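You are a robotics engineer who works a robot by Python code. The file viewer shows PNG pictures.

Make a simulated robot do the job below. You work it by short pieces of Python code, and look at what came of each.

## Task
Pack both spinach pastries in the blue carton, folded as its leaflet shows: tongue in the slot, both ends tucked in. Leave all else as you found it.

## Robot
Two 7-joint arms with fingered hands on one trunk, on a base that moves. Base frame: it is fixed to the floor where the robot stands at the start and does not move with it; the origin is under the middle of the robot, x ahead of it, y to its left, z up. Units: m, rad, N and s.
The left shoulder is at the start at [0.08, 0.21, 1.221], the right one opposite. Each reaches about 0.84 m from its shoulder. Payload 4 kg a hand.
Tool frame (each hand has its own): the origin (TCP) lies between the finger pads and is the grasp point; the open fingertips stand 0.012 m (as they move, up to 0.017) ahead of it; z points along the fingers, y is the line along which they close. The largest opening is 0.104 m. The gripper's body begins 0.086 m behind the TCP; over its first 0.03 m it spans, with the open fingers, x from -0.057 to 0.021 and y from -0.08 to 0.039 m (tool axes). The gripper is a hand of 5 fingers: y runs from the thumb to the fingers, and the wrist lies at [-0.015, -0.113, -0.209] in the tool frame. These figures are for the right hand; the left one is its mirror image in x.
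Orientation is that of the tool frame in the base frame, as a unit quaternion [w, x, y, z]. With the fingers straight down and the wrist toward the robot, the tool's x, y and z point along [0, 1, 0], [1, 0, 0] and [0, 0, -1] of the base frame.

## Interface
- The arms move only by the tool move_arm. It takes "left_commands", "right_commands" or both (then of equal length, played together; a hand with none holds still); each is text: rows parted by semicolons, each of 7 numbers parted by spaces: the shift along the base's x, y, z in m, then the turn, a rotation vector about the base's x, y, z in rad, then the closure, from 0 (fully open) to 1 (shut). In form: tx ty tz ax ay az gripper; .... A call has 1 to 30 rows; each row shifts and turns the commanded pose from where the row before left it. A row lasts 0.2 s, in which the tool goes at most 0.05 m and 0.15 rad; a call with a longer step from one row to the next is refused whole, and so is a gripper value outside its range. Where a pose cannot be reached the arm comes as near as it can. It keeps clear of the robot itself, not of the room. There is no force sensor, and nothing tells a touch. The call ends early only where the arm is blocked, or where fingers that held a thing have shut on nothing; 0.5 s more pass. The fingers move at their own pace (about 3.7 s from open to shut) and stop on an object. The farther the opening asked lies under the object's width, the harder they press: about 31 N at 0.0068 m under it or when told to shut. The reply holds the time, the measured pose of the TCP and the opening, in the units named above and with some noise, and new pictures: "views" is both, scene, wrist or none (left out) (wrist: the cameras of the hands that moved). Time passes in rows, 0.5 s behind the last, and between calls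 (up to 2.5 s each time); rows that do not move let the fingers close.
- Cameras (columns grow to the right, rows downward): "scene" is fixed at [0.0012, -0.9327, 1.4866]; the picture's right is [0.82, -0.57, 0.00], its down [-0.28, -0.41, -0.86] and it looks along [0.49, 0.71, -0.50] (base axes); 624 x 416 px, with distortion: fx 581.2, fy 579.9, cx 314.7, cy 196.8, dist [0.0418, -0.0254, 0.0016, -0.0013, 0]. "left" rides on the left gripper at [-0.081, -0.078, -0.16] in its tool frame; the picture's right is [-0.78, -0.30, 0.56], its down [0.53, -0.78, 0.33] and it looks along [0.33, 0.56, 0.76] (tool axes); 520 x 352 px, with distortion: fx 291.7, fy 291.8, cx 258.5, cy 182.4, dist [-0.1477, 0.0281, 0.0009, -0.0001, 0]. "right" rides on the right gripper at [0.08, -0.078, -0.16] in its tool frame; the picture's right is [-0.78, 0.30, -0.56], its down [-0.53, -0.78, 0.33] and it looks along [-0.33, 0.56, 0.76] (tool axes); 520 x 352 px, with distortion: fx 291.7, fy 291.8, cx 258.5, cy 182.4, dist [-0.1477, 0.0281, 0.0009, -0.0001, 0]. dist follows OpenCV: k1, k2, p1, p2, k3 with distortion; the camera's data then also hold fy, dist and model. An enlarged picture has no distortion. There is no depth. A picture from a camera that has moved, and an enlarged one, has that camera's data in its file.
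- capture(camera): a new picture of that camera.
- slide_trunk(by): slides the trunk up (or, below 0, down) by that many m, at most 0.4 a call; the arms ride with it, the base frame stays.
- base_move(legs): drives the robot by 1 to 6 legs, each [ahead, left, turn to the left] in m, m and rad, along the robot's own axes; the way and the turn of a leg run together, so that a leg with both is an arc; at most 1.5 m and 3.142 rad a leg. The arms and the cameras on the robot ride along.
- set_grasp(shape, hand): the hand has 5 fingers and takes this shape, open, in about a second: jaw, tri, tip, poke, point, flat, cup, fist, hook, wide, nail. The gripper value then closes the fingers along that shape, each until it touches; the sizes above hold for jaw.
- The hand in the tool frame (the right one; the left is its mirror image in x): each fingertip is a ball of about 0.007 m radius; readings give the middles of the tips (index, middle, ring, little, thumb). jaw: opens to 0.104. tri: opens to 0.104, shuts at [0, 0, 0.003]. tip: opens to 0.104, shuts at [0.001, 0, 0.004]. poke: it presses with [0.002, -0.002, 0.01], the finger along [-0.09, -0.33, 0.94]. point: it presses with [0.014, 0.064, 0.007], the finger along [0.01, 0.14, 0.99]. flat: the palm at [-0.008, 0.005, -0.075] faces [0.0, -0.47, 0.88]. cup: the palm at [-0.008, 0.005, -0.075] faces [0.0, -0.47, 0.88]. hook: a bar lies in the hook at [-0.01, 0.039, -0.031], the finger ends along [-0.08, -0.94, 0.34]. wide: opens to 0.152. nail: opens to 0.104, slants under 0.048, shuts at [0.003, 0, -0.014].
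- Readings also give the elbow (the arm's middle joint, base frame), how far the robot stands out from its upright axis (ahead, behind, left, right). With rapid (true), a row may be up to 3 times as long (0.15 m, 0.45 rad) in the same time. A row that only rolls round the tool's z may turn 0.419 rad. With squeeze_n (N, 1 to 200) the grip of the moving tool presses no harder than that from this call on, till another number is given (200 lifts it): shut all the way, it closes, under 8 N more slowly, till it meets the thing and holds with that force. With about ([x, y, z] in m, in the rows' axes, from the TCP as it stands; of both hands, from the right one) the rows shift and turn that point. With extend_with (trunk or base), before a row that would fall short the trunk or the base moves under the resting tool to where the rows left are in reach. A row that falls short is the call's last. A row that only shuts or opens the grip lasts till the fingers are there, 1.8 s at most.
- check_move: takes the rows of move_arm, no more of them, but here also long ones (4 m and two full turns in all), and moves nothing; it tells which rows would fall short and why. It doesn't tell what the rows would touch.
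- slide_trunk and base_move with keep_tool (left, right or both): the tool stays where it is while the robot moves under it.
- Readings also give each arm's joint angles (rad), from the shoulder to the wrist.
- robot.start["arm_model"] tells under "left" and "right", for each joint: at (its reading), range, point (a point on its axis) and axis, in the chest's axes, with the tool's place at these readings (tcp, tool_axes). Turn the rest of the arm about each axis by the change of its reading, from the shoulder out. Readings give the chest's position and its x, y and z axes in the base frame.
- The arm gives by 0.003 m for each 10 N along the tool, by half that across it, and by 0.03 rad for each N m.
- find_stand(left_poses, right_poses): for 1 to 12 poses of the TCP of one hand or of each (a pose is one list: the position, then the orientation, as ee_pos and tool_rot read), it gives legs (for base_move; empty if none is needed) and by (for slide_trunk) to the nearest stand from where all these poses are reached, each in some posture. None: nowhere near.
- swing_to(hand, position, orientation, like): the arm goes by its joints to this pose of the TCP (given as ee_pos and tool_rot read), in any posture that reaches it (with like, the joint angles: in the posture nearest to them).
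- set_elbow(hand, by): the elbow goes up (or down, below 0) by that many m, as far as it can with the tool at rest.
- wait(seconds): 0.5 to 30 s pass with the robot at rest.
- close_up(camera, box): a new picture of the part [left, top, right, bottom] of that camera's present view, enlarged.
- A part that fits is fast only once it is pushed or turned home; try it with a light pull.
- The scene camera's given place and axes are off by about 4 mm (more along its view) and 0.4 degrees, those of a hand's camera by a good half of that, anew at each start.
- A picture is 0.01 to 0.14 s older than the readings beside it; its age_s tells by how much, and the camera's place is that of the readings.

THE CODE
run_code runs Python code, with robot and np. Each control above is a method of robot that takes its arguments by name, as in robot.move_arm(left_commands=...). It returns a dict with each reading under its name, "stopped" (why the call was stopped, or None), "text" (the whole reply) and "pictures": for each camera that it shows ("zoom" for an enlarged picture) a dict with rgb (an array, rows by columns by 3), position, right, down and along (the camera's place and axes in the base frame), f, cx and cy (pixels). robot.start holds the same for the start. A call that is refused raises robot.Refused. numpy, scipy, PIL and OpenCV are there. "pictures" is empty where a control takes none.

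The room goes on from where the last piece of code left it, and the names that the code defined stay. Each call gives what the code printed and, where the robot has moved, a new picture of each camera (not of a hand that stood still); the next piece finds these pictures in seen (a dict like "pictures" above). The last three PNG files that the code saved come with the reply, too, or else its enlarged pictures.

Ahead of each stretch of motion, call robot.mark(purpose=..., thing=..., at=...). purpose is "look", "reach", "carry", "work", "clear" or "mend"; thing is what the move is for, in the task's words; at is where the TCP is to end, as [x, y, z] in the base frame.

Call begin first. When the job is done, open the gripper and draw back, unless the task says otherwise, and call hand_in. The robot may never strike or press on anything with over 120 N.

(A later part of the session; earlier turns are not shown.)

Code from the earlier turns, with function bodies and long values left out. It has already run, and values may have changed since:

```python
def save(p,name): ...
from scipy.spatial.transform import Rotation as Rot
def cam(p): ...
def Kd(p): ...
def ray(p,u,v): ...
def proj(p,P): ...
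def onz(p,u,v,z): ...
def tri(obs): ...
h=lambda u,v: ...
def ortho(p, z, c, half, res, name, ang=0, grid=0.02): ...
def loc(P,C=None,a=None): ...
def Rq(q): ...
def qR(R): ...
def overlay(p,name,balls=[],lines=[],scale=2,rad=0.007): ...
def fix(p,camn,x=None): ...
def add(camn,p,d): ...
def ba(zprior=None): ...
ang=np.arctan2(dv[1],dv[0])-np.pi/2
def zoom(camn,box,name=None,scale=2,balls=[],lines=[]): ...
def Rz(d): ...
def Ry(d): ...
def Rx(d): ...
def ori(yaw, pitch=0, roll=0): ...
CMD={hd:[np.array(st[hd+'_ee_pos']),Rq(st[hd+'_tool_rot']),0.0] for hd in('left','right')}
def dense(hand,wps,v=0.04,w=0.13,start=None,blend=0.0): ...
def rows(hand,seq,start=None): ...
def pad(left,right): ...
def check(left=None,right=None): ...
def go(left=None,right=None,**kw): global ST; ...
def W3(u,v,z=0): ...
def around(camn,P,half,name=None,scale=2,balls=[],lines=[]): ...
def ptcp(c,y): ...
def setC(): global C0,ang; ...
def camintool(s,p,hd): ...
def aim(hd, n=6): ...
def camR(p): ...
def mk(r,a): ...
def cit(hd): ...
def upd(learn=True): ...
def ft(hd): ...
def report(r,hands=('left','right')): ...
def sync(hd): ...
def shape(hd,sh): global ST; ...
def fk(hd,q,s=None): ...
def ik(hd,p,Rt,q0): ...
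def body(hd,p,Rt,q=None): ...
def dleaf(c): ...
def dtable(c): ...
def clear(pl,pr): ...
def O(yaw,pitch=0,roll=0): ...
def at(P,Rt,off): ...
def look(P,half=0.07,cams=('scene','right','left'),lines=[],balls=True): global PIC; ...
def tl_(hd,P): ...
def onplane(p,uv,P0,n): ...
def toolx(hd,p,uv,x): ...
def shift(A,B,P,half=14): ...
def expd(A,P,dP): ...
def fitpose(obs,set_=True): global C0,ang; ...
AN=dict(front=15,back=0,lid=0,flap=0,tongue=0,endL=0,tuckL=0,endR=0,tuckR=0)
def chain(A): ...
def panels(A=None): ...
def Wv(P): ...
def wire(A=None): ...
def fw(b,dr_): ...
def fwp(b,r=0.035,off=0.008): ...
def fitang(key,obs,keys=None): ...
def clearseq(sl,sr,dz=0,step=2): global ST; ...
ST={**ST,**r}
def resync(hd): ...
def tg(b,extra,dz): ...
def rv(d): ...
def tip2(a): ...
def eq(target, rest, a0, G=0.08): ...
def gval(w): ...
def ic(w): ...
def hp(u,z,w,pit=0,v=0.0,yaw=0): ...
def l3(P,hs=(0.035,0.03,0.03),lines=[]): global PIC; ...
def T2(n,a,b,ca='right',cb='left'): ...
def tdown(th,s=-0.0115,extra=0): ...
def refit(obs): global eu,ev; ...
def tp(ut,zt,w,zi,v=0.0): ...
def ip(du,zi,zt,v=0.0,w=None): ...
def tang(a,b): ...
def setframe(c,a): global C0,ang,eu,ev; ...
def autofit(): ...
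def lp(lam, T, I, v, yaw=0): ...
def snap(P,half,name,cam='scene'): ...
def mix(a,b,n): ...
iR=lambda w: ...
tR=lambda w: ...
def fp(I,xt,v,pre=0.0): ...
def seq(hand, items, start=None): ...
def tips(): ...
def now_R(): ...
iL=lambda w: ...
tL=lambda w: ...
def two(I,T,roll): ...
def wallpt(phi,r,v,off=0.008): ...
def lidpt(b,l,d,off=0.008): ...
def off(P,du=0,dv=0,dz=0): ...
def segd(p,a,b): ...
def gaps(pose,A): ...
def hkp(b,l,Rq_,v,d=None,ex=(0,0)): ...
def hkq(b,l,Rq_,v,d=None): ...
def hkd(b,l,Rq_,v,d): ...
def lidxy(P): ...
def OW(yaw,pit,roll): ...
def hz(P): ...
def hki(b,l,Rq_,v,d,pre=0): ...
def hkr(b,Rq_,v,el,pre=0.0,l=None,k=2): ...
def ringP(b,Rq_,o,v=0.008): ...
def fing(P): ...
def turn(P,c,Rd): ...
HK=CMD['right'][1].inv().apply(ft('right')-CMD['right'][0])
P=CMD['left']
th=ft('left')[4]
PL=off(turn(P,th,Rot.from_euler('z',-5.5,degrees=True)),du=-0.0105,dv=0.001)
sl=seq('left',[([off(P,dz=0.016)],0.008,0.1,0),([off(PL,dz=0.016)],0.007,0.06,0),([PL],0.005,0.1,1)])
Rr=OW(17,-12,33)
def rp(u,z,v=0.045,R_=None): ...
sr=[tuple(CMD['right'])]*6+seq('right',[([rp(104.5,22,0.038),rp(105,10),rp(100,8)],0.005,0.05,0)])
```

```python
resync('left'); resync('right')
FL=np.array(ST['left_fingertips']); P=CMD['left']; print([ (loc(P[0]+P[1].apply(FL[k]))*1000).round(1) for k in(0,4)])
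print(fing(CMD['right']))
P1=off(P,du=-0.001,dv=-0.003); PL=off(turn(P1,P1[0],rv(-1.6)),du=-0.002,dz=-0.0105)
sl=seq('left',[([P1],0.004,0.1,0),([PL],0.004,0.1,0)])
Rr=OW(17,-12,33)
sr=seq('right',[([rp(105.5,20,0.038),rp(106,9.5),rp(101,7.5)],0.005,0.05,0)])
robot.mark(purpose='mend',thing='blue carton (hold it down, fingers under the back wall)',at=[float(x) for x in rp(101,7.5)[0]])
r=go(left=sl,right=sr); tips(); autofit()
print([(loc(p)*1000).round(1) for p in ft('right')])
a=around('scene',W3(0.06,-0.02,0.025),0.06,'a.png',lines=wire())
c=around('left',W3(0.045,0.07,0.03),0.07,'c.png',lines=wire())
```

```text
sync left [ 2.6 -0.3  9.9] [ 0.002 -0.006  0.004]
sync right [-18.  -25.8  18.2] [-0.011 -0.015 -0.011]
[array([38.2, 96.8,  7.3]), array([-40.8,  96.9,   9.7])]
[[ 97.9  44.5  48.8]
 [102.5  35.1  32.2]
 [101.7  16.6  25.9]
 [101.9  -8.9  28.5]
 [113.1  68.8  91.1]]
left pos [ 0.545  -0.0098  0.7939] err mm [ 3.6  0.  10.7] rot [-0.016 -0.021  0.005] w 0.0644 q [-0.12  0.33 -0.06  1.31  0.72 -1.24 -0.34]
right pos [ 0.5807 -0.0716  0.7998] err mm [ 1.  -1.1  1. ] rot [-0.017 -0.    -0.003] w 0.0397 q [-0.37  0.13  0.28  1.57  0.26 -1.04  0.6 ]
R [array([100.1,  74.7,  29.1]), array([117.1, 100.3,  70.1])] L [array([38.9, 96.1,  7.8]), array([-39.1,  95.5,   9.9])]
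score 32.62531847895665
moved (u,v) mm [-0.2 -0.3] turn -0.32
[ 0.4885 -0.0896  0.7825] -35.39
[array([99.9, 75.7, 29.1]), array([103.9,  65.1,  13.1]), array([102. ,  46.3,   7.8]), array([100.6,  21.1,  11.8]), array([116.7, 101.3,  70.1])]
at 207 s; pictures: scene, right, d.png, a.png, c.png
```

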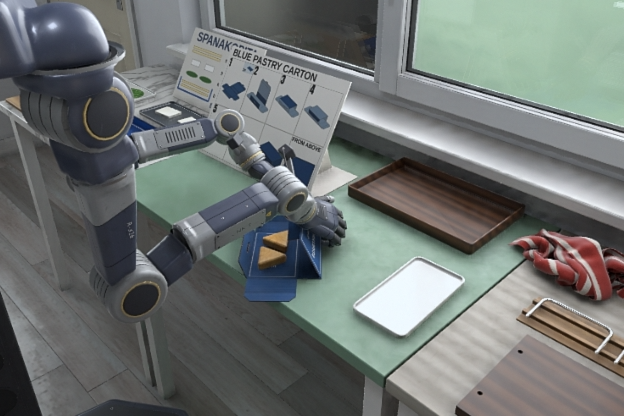

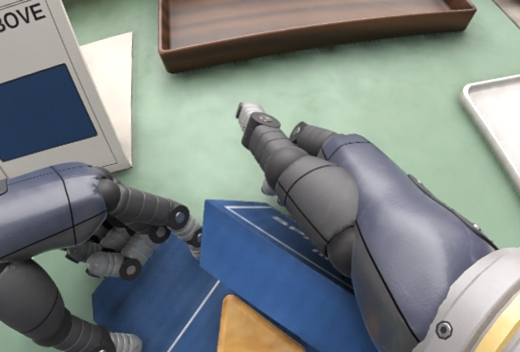

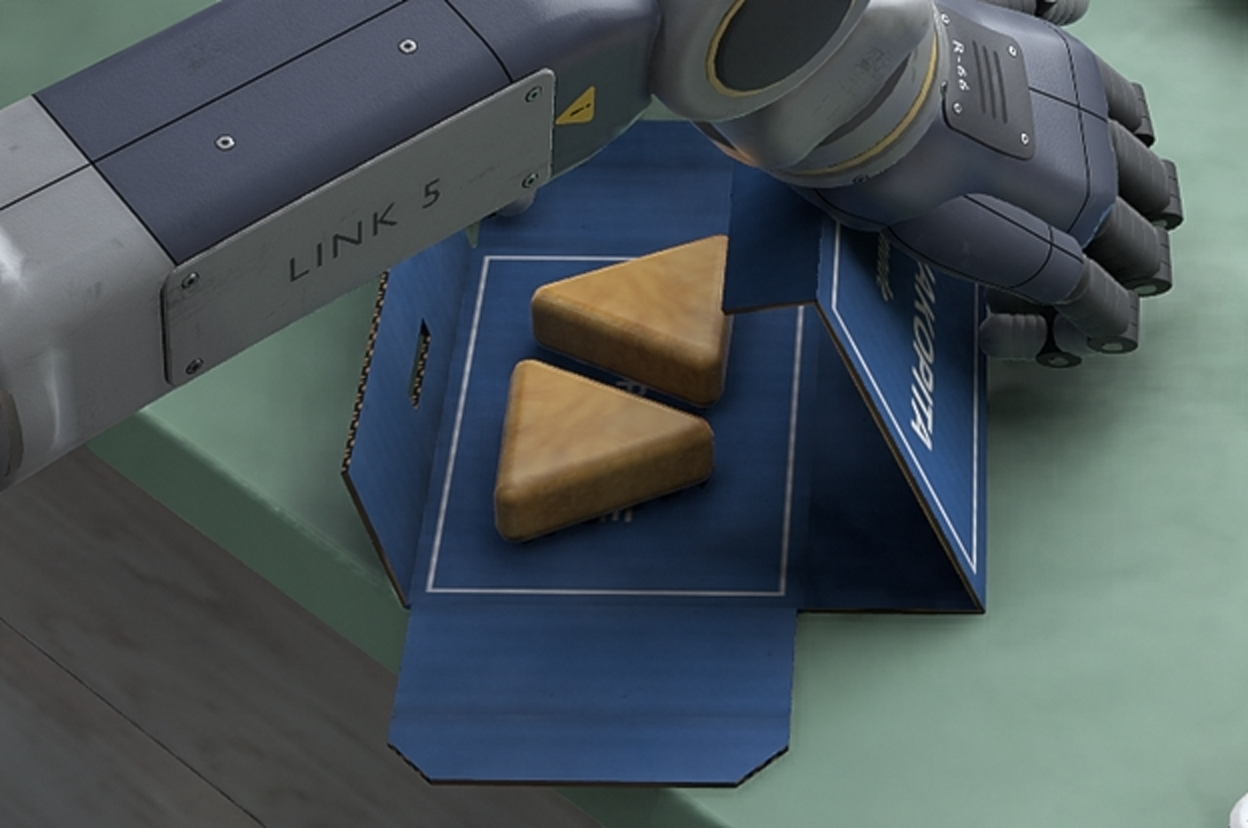

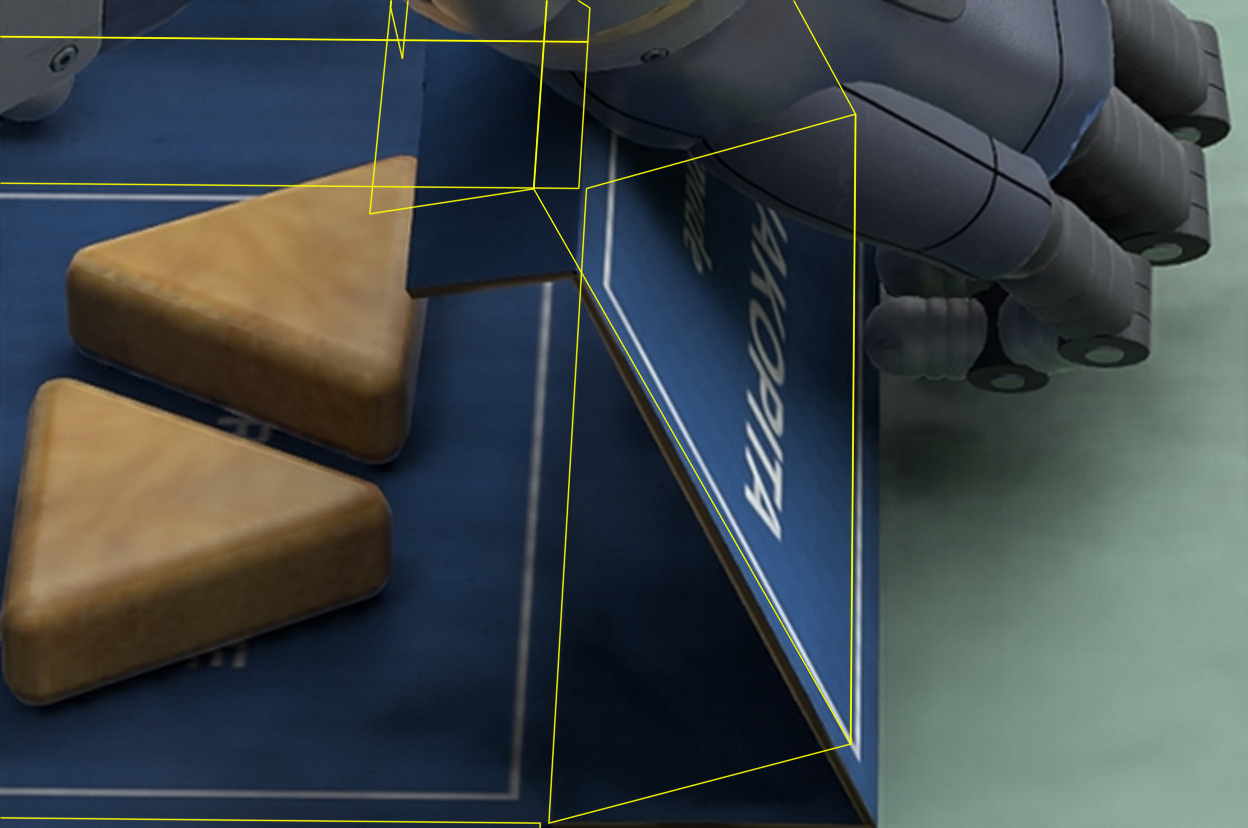

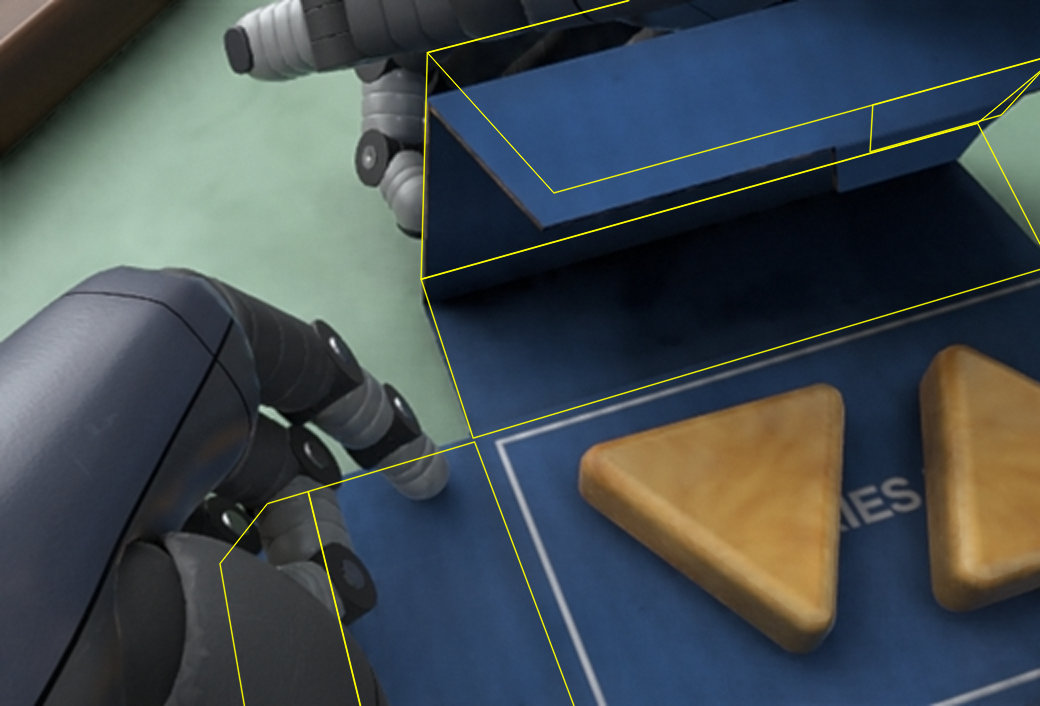

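```python
fitang(None,[(a,(877,826),'back',2),(a,(578,274),'lid',2),(c,(429,98),'lid',1)],['back','lid'])
top=lidpt(AN['back'],AN['lid'],0.1022,0); print(top)
P=CMD['right']
# heel point guess: point of the top edge nearest the palm-heel sphere
hc=P[0]+P[1].apply([-0.015,-0.04,-0.118]); print(loc(hc))
HE=P[1].inv().apply(W3(top[0],loc(hc)[1],top[1])-P[0]); print(HE)
def bl(t):
    d=np.array(t)-[0.0497,-0.001]; D=np.linalg.norm(d); l=np.arccos((D*D-0.0447**2-0.1022**2)/(2*0.0447*0.1022))
    return np.degrees(np.arctan2(d[1],d[0])-np.arctan2(0.1022*np.sin(l),0.0447+0.1022*np.cos(l))),np.degrees(l)
dh=top-loc(hc)[[0,2]]
for y,p_,r in[(17,-12,33),(14,-12,22),(12,-12,18),(14,-18,22),(14,-18,15),(12,-22,12),(10,-22,5),(14,-8,22)]:
    Q=rp(99.5,7,R_=OW(y,p_,r)); t=loc(Q[0]+Q[1].apply([-0.015,-0.04,-0.118]))[[0,2]]+dh; b,l=bl(t)
    print((y,p_,r),fing(Q)[:4].tolist(),'b %.1f l %.1f'%(b,l),gaps(Q,dict(back=b,lid=l))[:4])
```

```text
{'back': -0.1, 'lid': 112.8} [-1.5  0.1  0.2 -0.7 -0.6  0.6]
[0.055  0.0932]
[ 0.0672 -0.0168  0.1084]
[-0.0223 -0.0484 -0.1019]
(17, -12, 33) [[97.7, 74.0, 28.7], [101.5, 63.7, 12.5], [99.5, 45.0, 7.0], [98.2, 19.7, 10.7]] b 0.2 l 113.5 [ 6.9  3.9 -0.2  0.1]
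(14, -12, 22) [[97.1, 77.7, 22.7], [101.6, 64.4, 9.0], [99.5, 45.0, 7.0], [97.6, 20.9, 15.3]] b 13.7 l 103.1 [ 1.5  0.5 -1.1 -1.4]
(12, -12, 18) [[97.6, 78.8, 20.2], [101.9, 64.5, 7.6], [99.5, 45.0, 7.0], [97.0, 21.6, 17.0]] b 17.6 l 100.2 [ 0.2  2.8  1.1 -1.8]
(14, -18, 22) [[98.8, 77.7, 22.9], [101.8, 64.4, 8.8], [99.5, 45.0, 7.0], [98.5, 20.9, 15.5]] b 12.0 l 97.8 [ 2.   0.4 -1.8 -0.8]
(14, -18, 15) [[97.1, 79.2, 19.0], [101.0, 64.6, 6.6], [99.5, 45.0, 7.0], [99.1, 21.9, 18.1]] b 16.8 l 93.7 [-1.2  2.   0.6  0.3]
(12, -22, 12) [[98.3, 79.9, 17.1], [101.3, 64.5, 5.3], [99.5, 45.0, 7.0], [99.4, 22.7, 19.5]] b 18.0 l 88.5 [-0.9  3.8  1.3  0.8]
(10, -22, 5) [[97.7, 80.8, 12.6], [101.1, 64.2, 3.0], [99.5, 45.0, 7.0], [99.4, 24.4, 22.2]] b 20.6 l 87.1 [-1.5  7.1  3.1  1.7]
(14, -8, 22) [[96.0, 77.7, 22.5], [101.4, 64.4, 9.1], [99.5, 45.0, 7.0], [97.0, 20.9, 15.2]] b 15.0 l 106.4 [ 0.9  0.7 -0.5 -2. ]
at 207 s; pictures: none, as the robot has not moved
```

```python
Rr=OW(14,-16,16)
Q=rp(101,7.3)
sr=seq('right',[([rp(102.5,7.5,R_=OW(15.5,-13,26)),Q],0.003,0.06,0)])
clearseq(None,sr,step=10)
robot.mark(purpose='work',thing='back wall of the blue carton',at=[float(x) for x in Q[0]])
r=go(right=sr); tips(); autofit()
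print([(loc(p)*1000).round(1) for p in ft('right')])
AN.update(back=17,lid=95)
a=around('scene',W3(0.06,-0.02,0.025),0.06,'a.png',lines=wire())
c=around('left',W3(0.06,0.07,0.04),0.07,'c.png',lines=wire())
```

```text
0 | [-0.1  0.3 -0.1  1.3  0.7 -1.2 -0.3] e0.000 leaf 0.050 tab 0.036 | [-0.4  0.2  0.3  1.6  0.2 -1.1  0.6] e0.000 leaf 0.169 tab 0.042 | btw 0.067 0 0
 4 | [-0.1  0.3 -0.1  1.3  0.7 -1.2 -0.3] e0.000 leaf 0.050 tab 0.036 | [-0.4  0.3  0.2  1.5 -0.  -1.3  0.7] e0.000 leaf 0.152 tab 0.052 | btw 0.047 0 0
right pos [ 0.5812 -0.0723  0.7915] err mm [ 1.7 -2.1 -0. ] rot [-0.003 -0.009 -0.004] w 0.04 q [-0.41  0.27  0.22  1.5  -0.03 -1.28  0.71]
R [array([101.8,  78.9,  18.4]), array([116.8, 114.5,  51.2])] L [array([38.8, 95.9,  8.6]), array([-38.8,  95.2,  10.7])]
score 33.68242129330668
moved (u,v) mm [-0.5  0.3] turn -0.22
[ 0.4883 -0.0891  0.7825] -35.61
[array([101.9,  79.1,  18.4]), array([105.1,  64.3,   6. ]), array([104.3,  45. ,   4.6]), array([103.2,  21.5,  15.6]), array([116.8, 114.7,  51.2])]
at 208 s; pictures: scene, right, d.png, a.png, c.png
```

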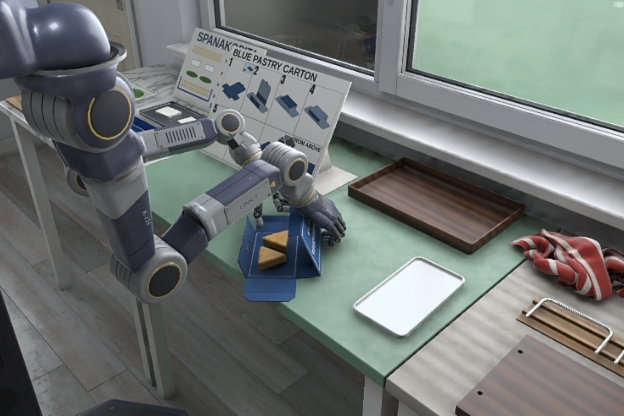

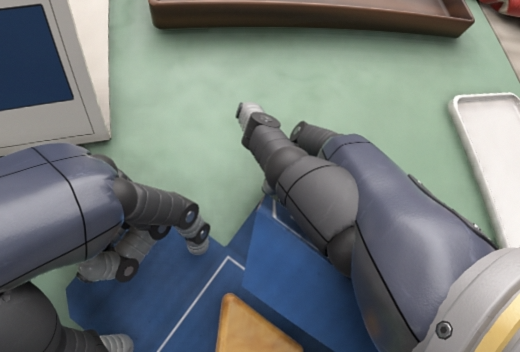

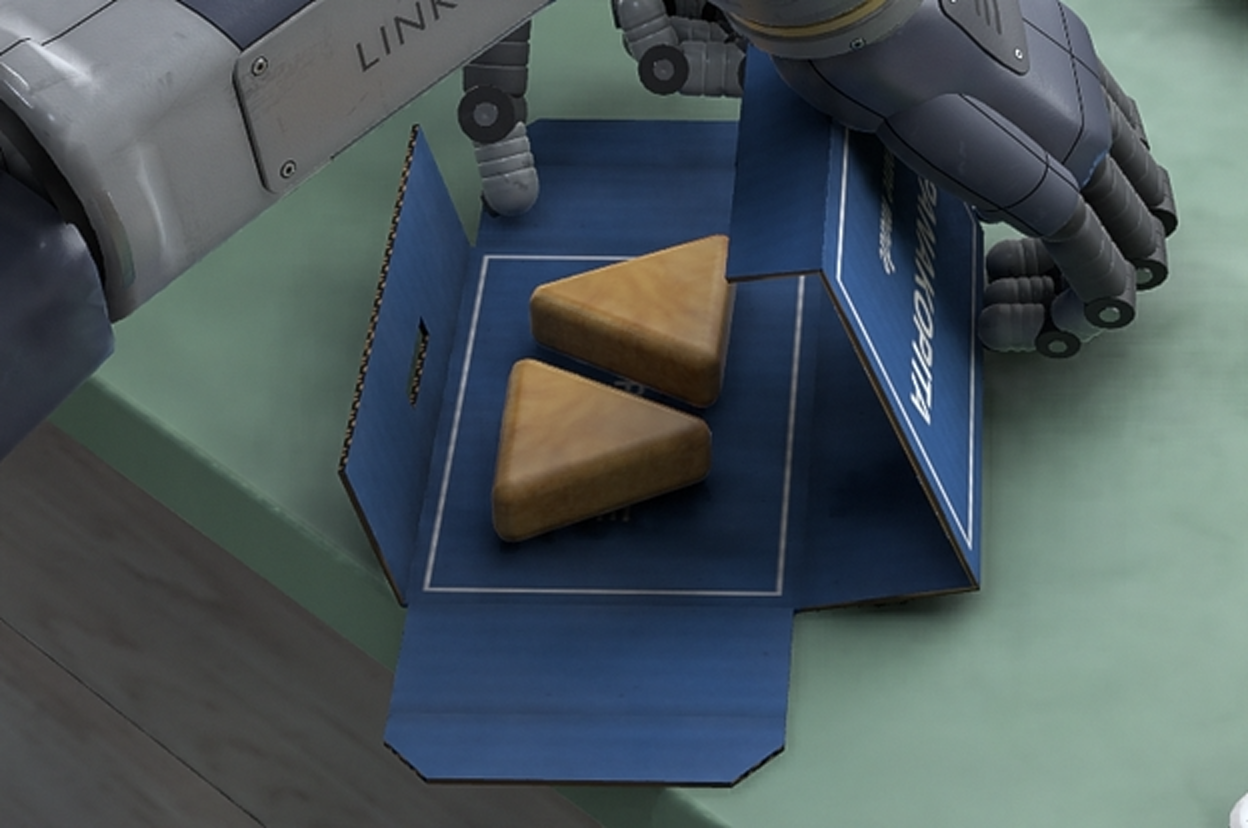

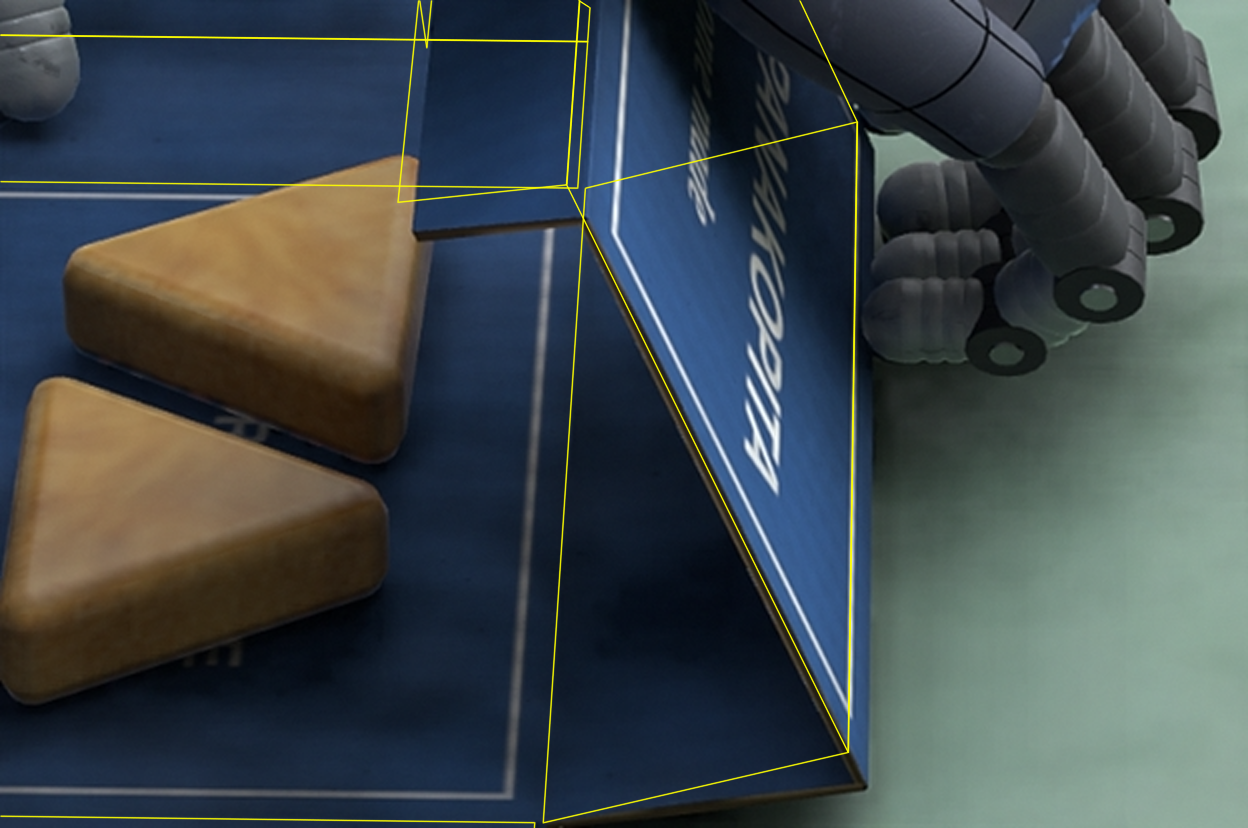

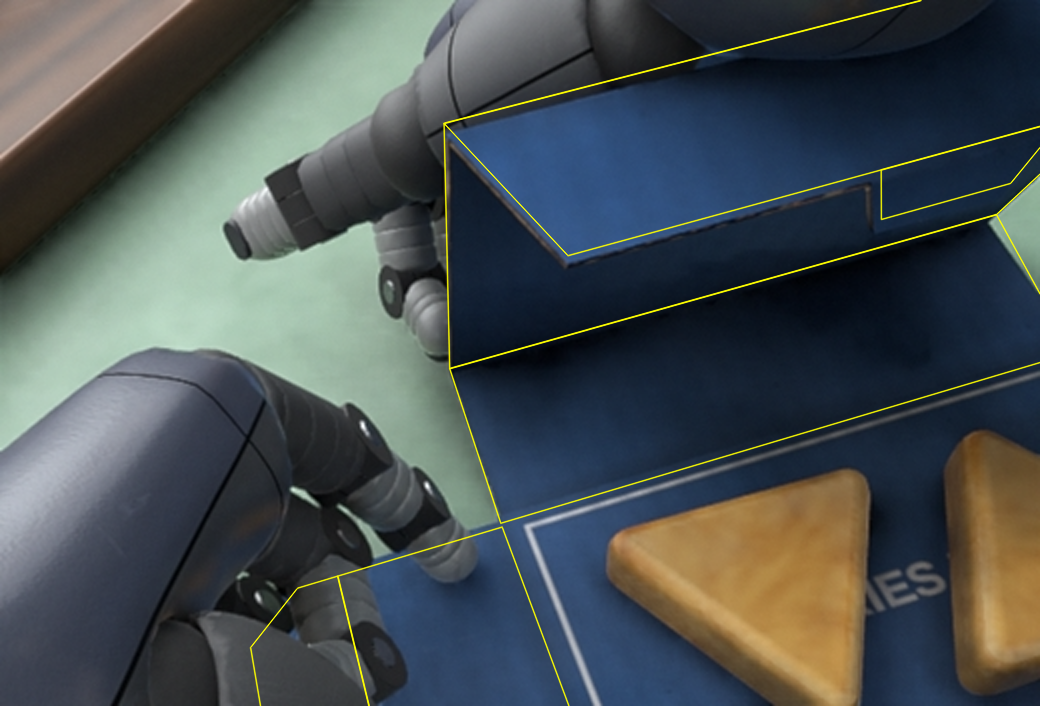

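```python
def cp(b,el,pre,R_,v=0.045):
    q=lidpt(b,0,0,0)*1000+(8-pre)*np.array([np.cos(np.radians(el)),np.sin(np.radians(el))]); return rp(q[0],q[1],v,R_)
wp=[cp(10,4,2.0,OW(14.3,-16,16)),cp(16,0,2.8,OW(14.3,-18,16)),cp(24,-5,3,OW(14.3,-23,16)),cp(32,-10,3,OW(14.3,-28,16))]
for Q in wp: print(fing(Q)[:4].tolist())
sr=seq('right',[(wp[:1],0.002,0.04,1),(wp[1:],0.003,0.04,0)])
clearseq(None,sr,step=20)
robot.mark(purpose='work',thing='back wall of the blue carton',at=[float(x) for x in wp[-1][0]])
r=go(right=sr); tips(); autofit()
print([(loc(p)*1000).round(1) for p in ft('right')])
AN.update(back=32,lid=72)
a=around('scene',W3(0.06,-0.02,0.025),0.07,'a.png',lines=wire())
c=around('left',W3(0.06,0.07,0.04),0.07,'c.png',lines=wire())
```

```text
[[97.0, 79.0, 19.7], [101.2, 64.6, 7.2], [99.7, 45.0, 7.2], [98.9, 21.7, 17.9]]
[[95.6, 79.0, 24.0], [99.4, 64.6, 11.3], [97.9, 45.0, 11.3], [97.5, 21.7, 22.0]]
[[94.3, 79.0, 29.5], [97.0, 64.6, 16.6], [95.5, 45.0, 16.7], [96.1, 21.7, 27.5]]
[[92.5, 79.0, 34.7], [94.0, 64.6, 21.5], [92.5, 45.0, 21.8], [94.0, 21.7, 32.4]]
 0 | [-0.1  0.3 -0.1  1.3  0.7 -1.2 -0.3] e0.000 leaf 0.050 tab 0.036 | [-0.4  0.3  0.2  1.5 -0.  -1.3  0.7] e0.000 leaf 0.152 tab 0.051 | btw 0.045 0 0
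 9 | [-0.1  0.3 -0.1  1.3  0.7 -1.2 -0.3] e0.000 leaf 0.050 tab 0.036 | [-0.3  0.4  0.3  1.4  0.1 -1.5  0.6] e0.000 leaf 0.157 tab 0.063 | btw 0.080 8 11
right pos [ 0.5745 -0.0665  0.8138] err mm [ 1.3 -0.6 -0.2] rot [-0.006 -0.002 -0.002] w 0.0398 q [-0.35  0.39  0.27  1.45  0.1  -1.5   0.66]
R [array([91.8, 79.4, 32.8]), array([115.6, 115.8,  61.6])] L [array([38.7, 96. ,  8.5]), array([-38.9,  95. ,  10.7])]
score 31.65336455733523
moved (u,v) mm [-1.6  0.5] turn -0.63
[ 0.4873 -0.0878  0.7825] -36.24
[array([92.5, 79.9, 32.8]), array([95.6, 65.8, 20.1]), array([95. , 46.5, 20. ]), array([96.8, 22.2, 30.2]), array([115.9, 116.6,  61.6])]
at 211 s; pictures: scene, right, d.png, a.png, c.png
```

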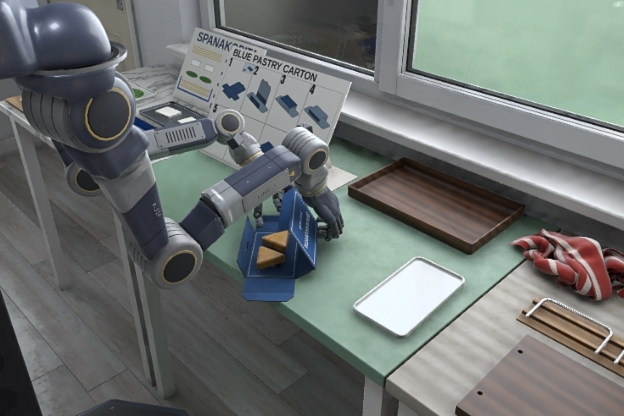

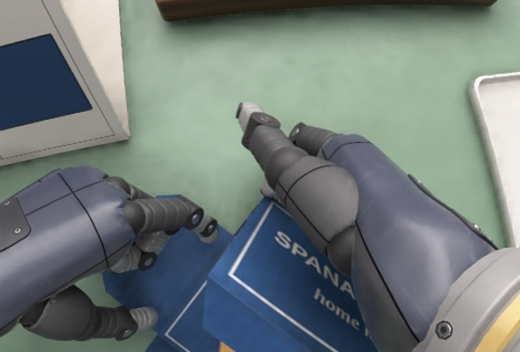

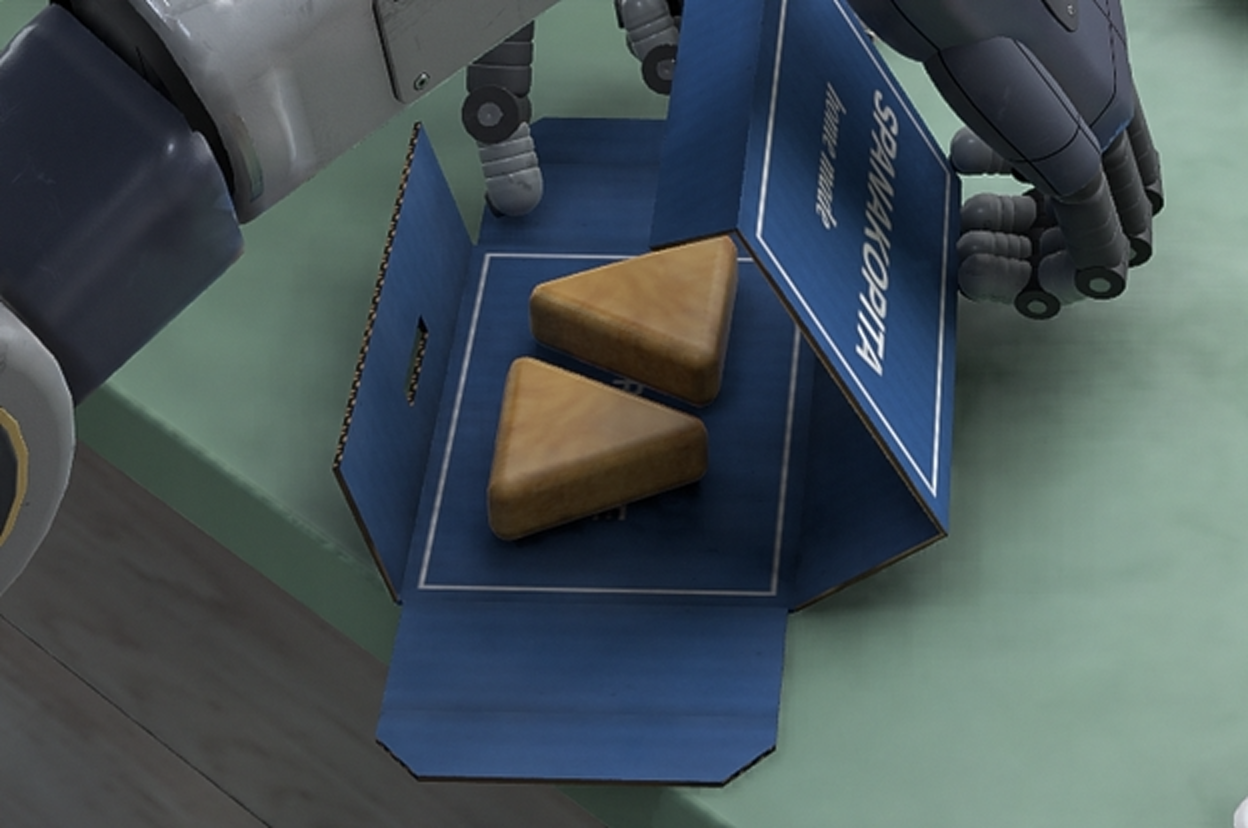

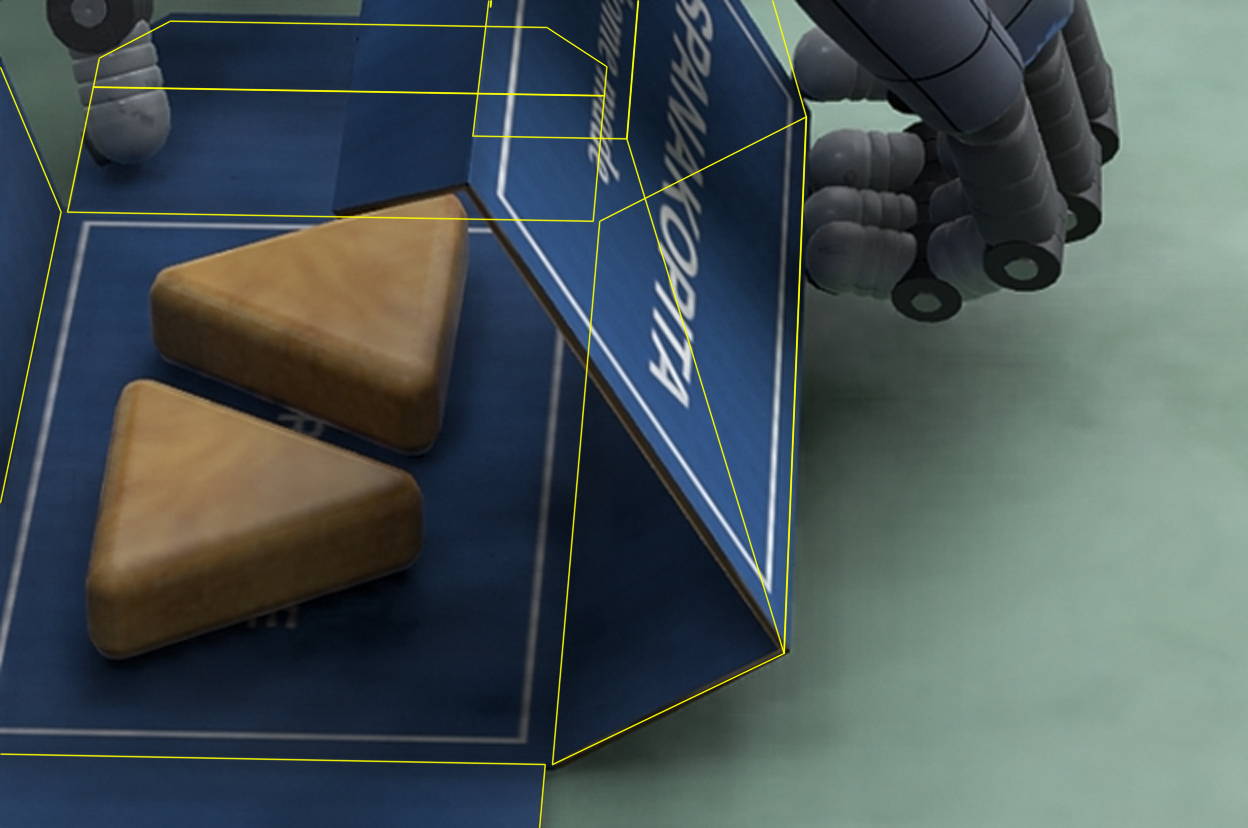

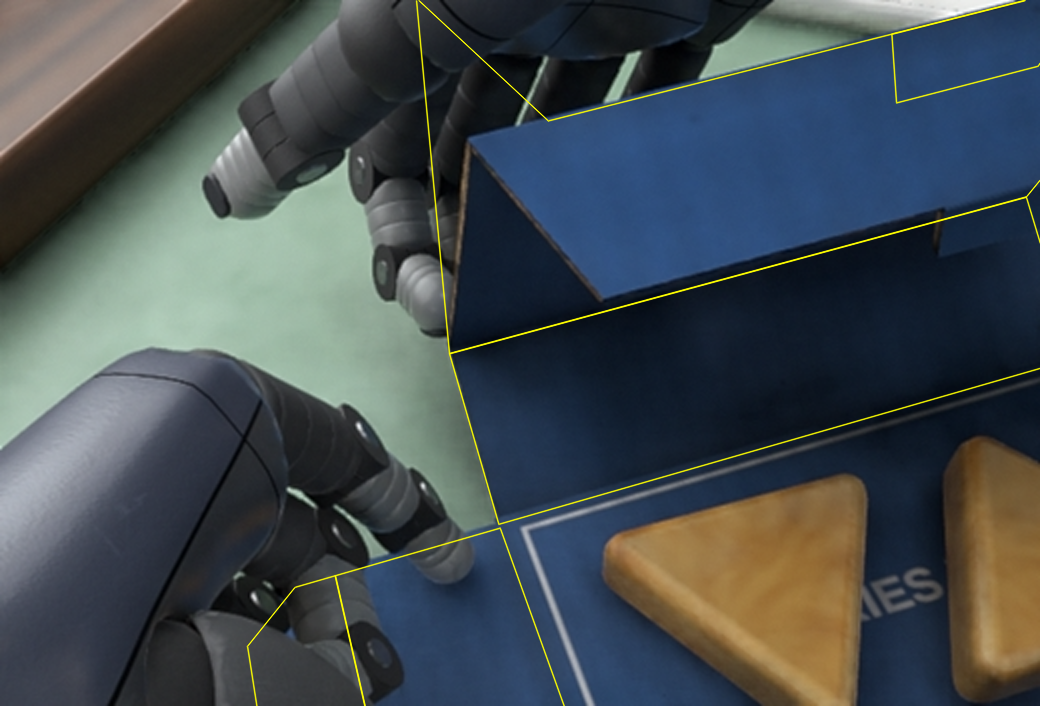

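```python
fitang(None,[(a,(784,651),'back',2),(a,(466,186),'lid',2),(c,(469,141),'lid',1)],['back','lid'])
print(ST['right_fingertips'])
l3(W3(0.087,0.075,0.03),(0.022,0.025,0.025))
```

```text
{'back': 32.9, 'lid': 85.7} [-0.4 -0.2  0.5 -0.4 -0.4  0.8]
[[0.0078, 0.0319, -0.016], [-0.0101, 0.0367, -0.0108], [-0.0281, 0.0313, -0.0154], [-0.0473, 0.0221, -0.031], [0.05, 0.0482, -0.042]]
at 211 s; pictures: a.png, b.png, c.png
```

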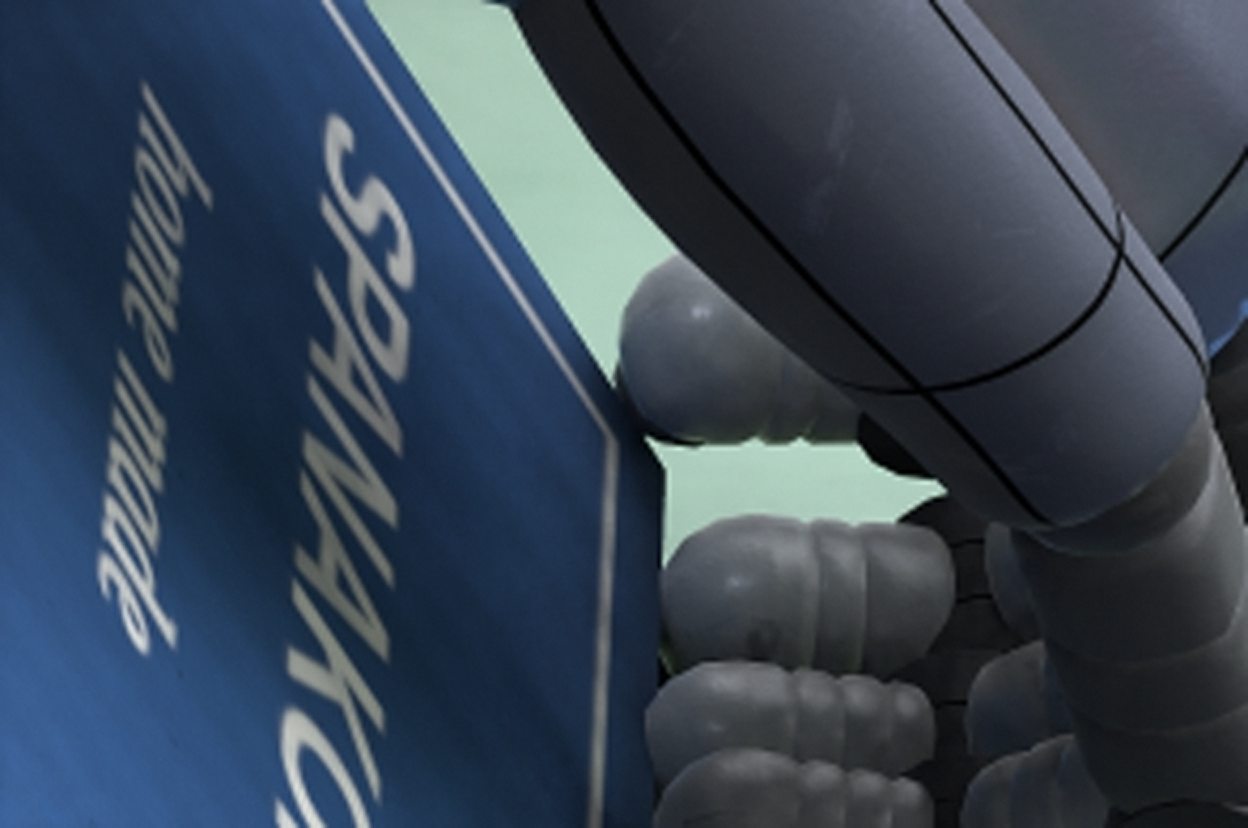

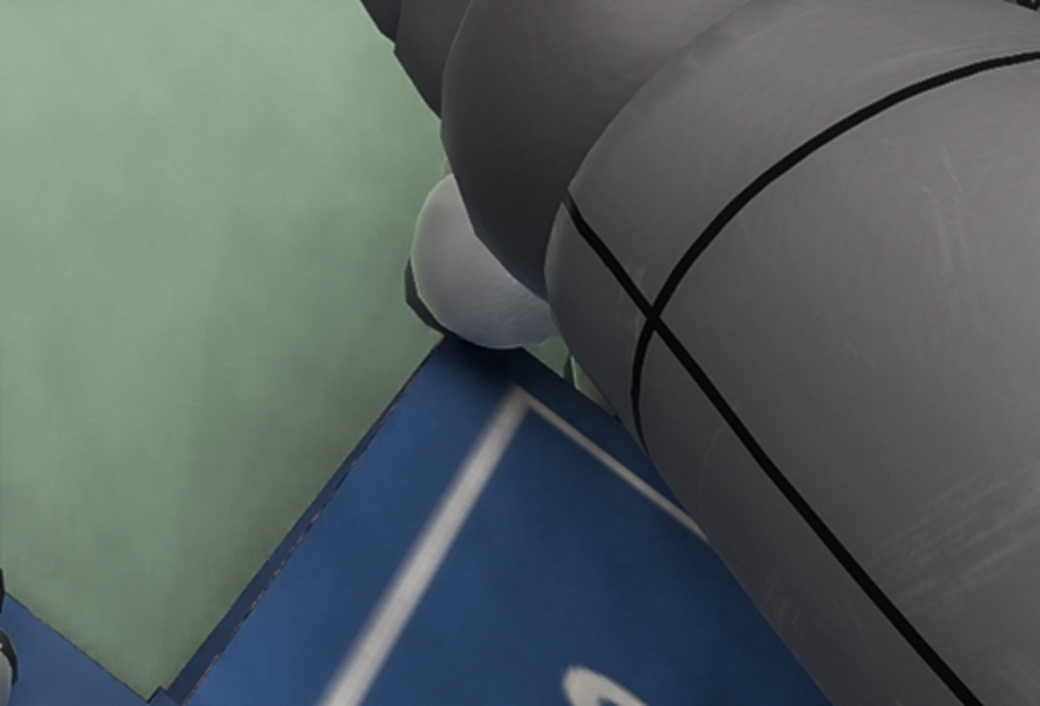

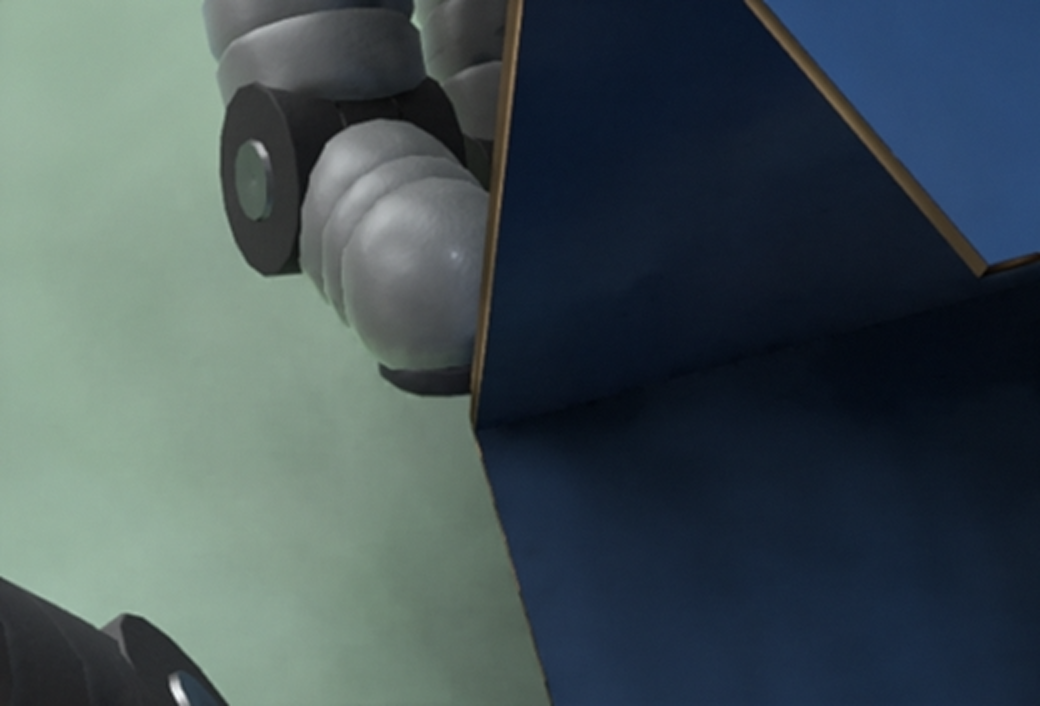

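```python
print(fing(CMD['right'])[:4].tolist())
wp=[cp(40,-14,2.3,OW(14.6,-31,16),0.046),cp(50,-18,2.5,OW(14.3,-34,16),0.046),cp(60,-22,2.2,OW(14,-36,16),0.046)]
for Q in wp: print(fing(Q)[:4].tolist())
sr=seq('right',[(wp,0.0035,0.04,0)])
clearseq(None,sr,step=20)
robot.mark(purpose='work',thing='back wall of the blue carton',at=[float(x) for x in wp[-1][0]])
r=go(right=sr); tips(); autofit()
print([(loc(p)*1000).round(1) for p in ft('right')])
AN.update(back=60,lid=80)
a=around('scene',W3(0.03,-0.02,0.035),0.08,'a.png',lines=wire())
c=around('left',W3(0.03,0.05,0.04),0.08,'c.png',lines=wire())
```

```text
[[93.2, 79.5, 34.7], [94.9, 65.1, 21.5], [93.6, 45.5, 21.8], [95.4, 22.3, 32.4]]
[[89.9, 79.9, 39.3], [90.9, 65.6, 26.0], [89.5, 46.0, 26.4], [91.6, 22.7, 36.8]]
[[84.9, 80.0, 44.3], [85.1, 65.6, 31.1], [83.7, 46.0, 31.5], [86.2, 22.7, 42.0]]
[[79.3, 80.0, 48.2], [78.9, 65.6, 35.0], [77.4, 46.0, 35.5], [80.3, 22.8, 45.9]]
 0 | [-0.1  0.3 -0.1  1.3  0.7 -1.2 -0.3] e0.000 leaf 0.050 tab 0.036 | [-0.3  0.4  0.3  1.4  0.1 -1.5  0.7] e0.000 leaf 0.157 tab 0.064 | btw 0.081 8 11
 6 | [-0.1  0.3 -0.1  1.3  0.7 -1.2 -0.3] e0.000 leaf 0.050 tab 0.036 | [-0.3  0.5  0.3  1.4  0.2 -1.6  0.7] e0.000 leaf 0.158 tab 0.073 | btw 0.085 8 11
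right pos [ 0.5648 -0.0589  0.8322] err mm [ 2.3 -2.2 -0.5] rot [-0.009 -0.004 -0.003] w 0.0398 q [-0.34  0.45  0.3   1.44  0.16 -1.64  0.7 ]
R [array([81.4, 79.3, 45.7]), array([107.9, 116.1,  71.5])] L [array([38.9, 95.8,  8.6]), array([-38.7,  94. ,  10.7])]
score 29.4563697788679
moved (u,v) mm [-0.5  0.2] turn -0.33
[ 0.487  -0.0874  0.7825] -36.57
[array([81.4, 79.6, 45.7]), array([80.8, 66.8, 32.5]), array([80.3, 45.5, 32.7]), array([83.5, 22.2, 43.5]), array([107.7, 116.5,  71.5])]
at 213 s; pictures: scene, right, d.png, a.png, c.png
```

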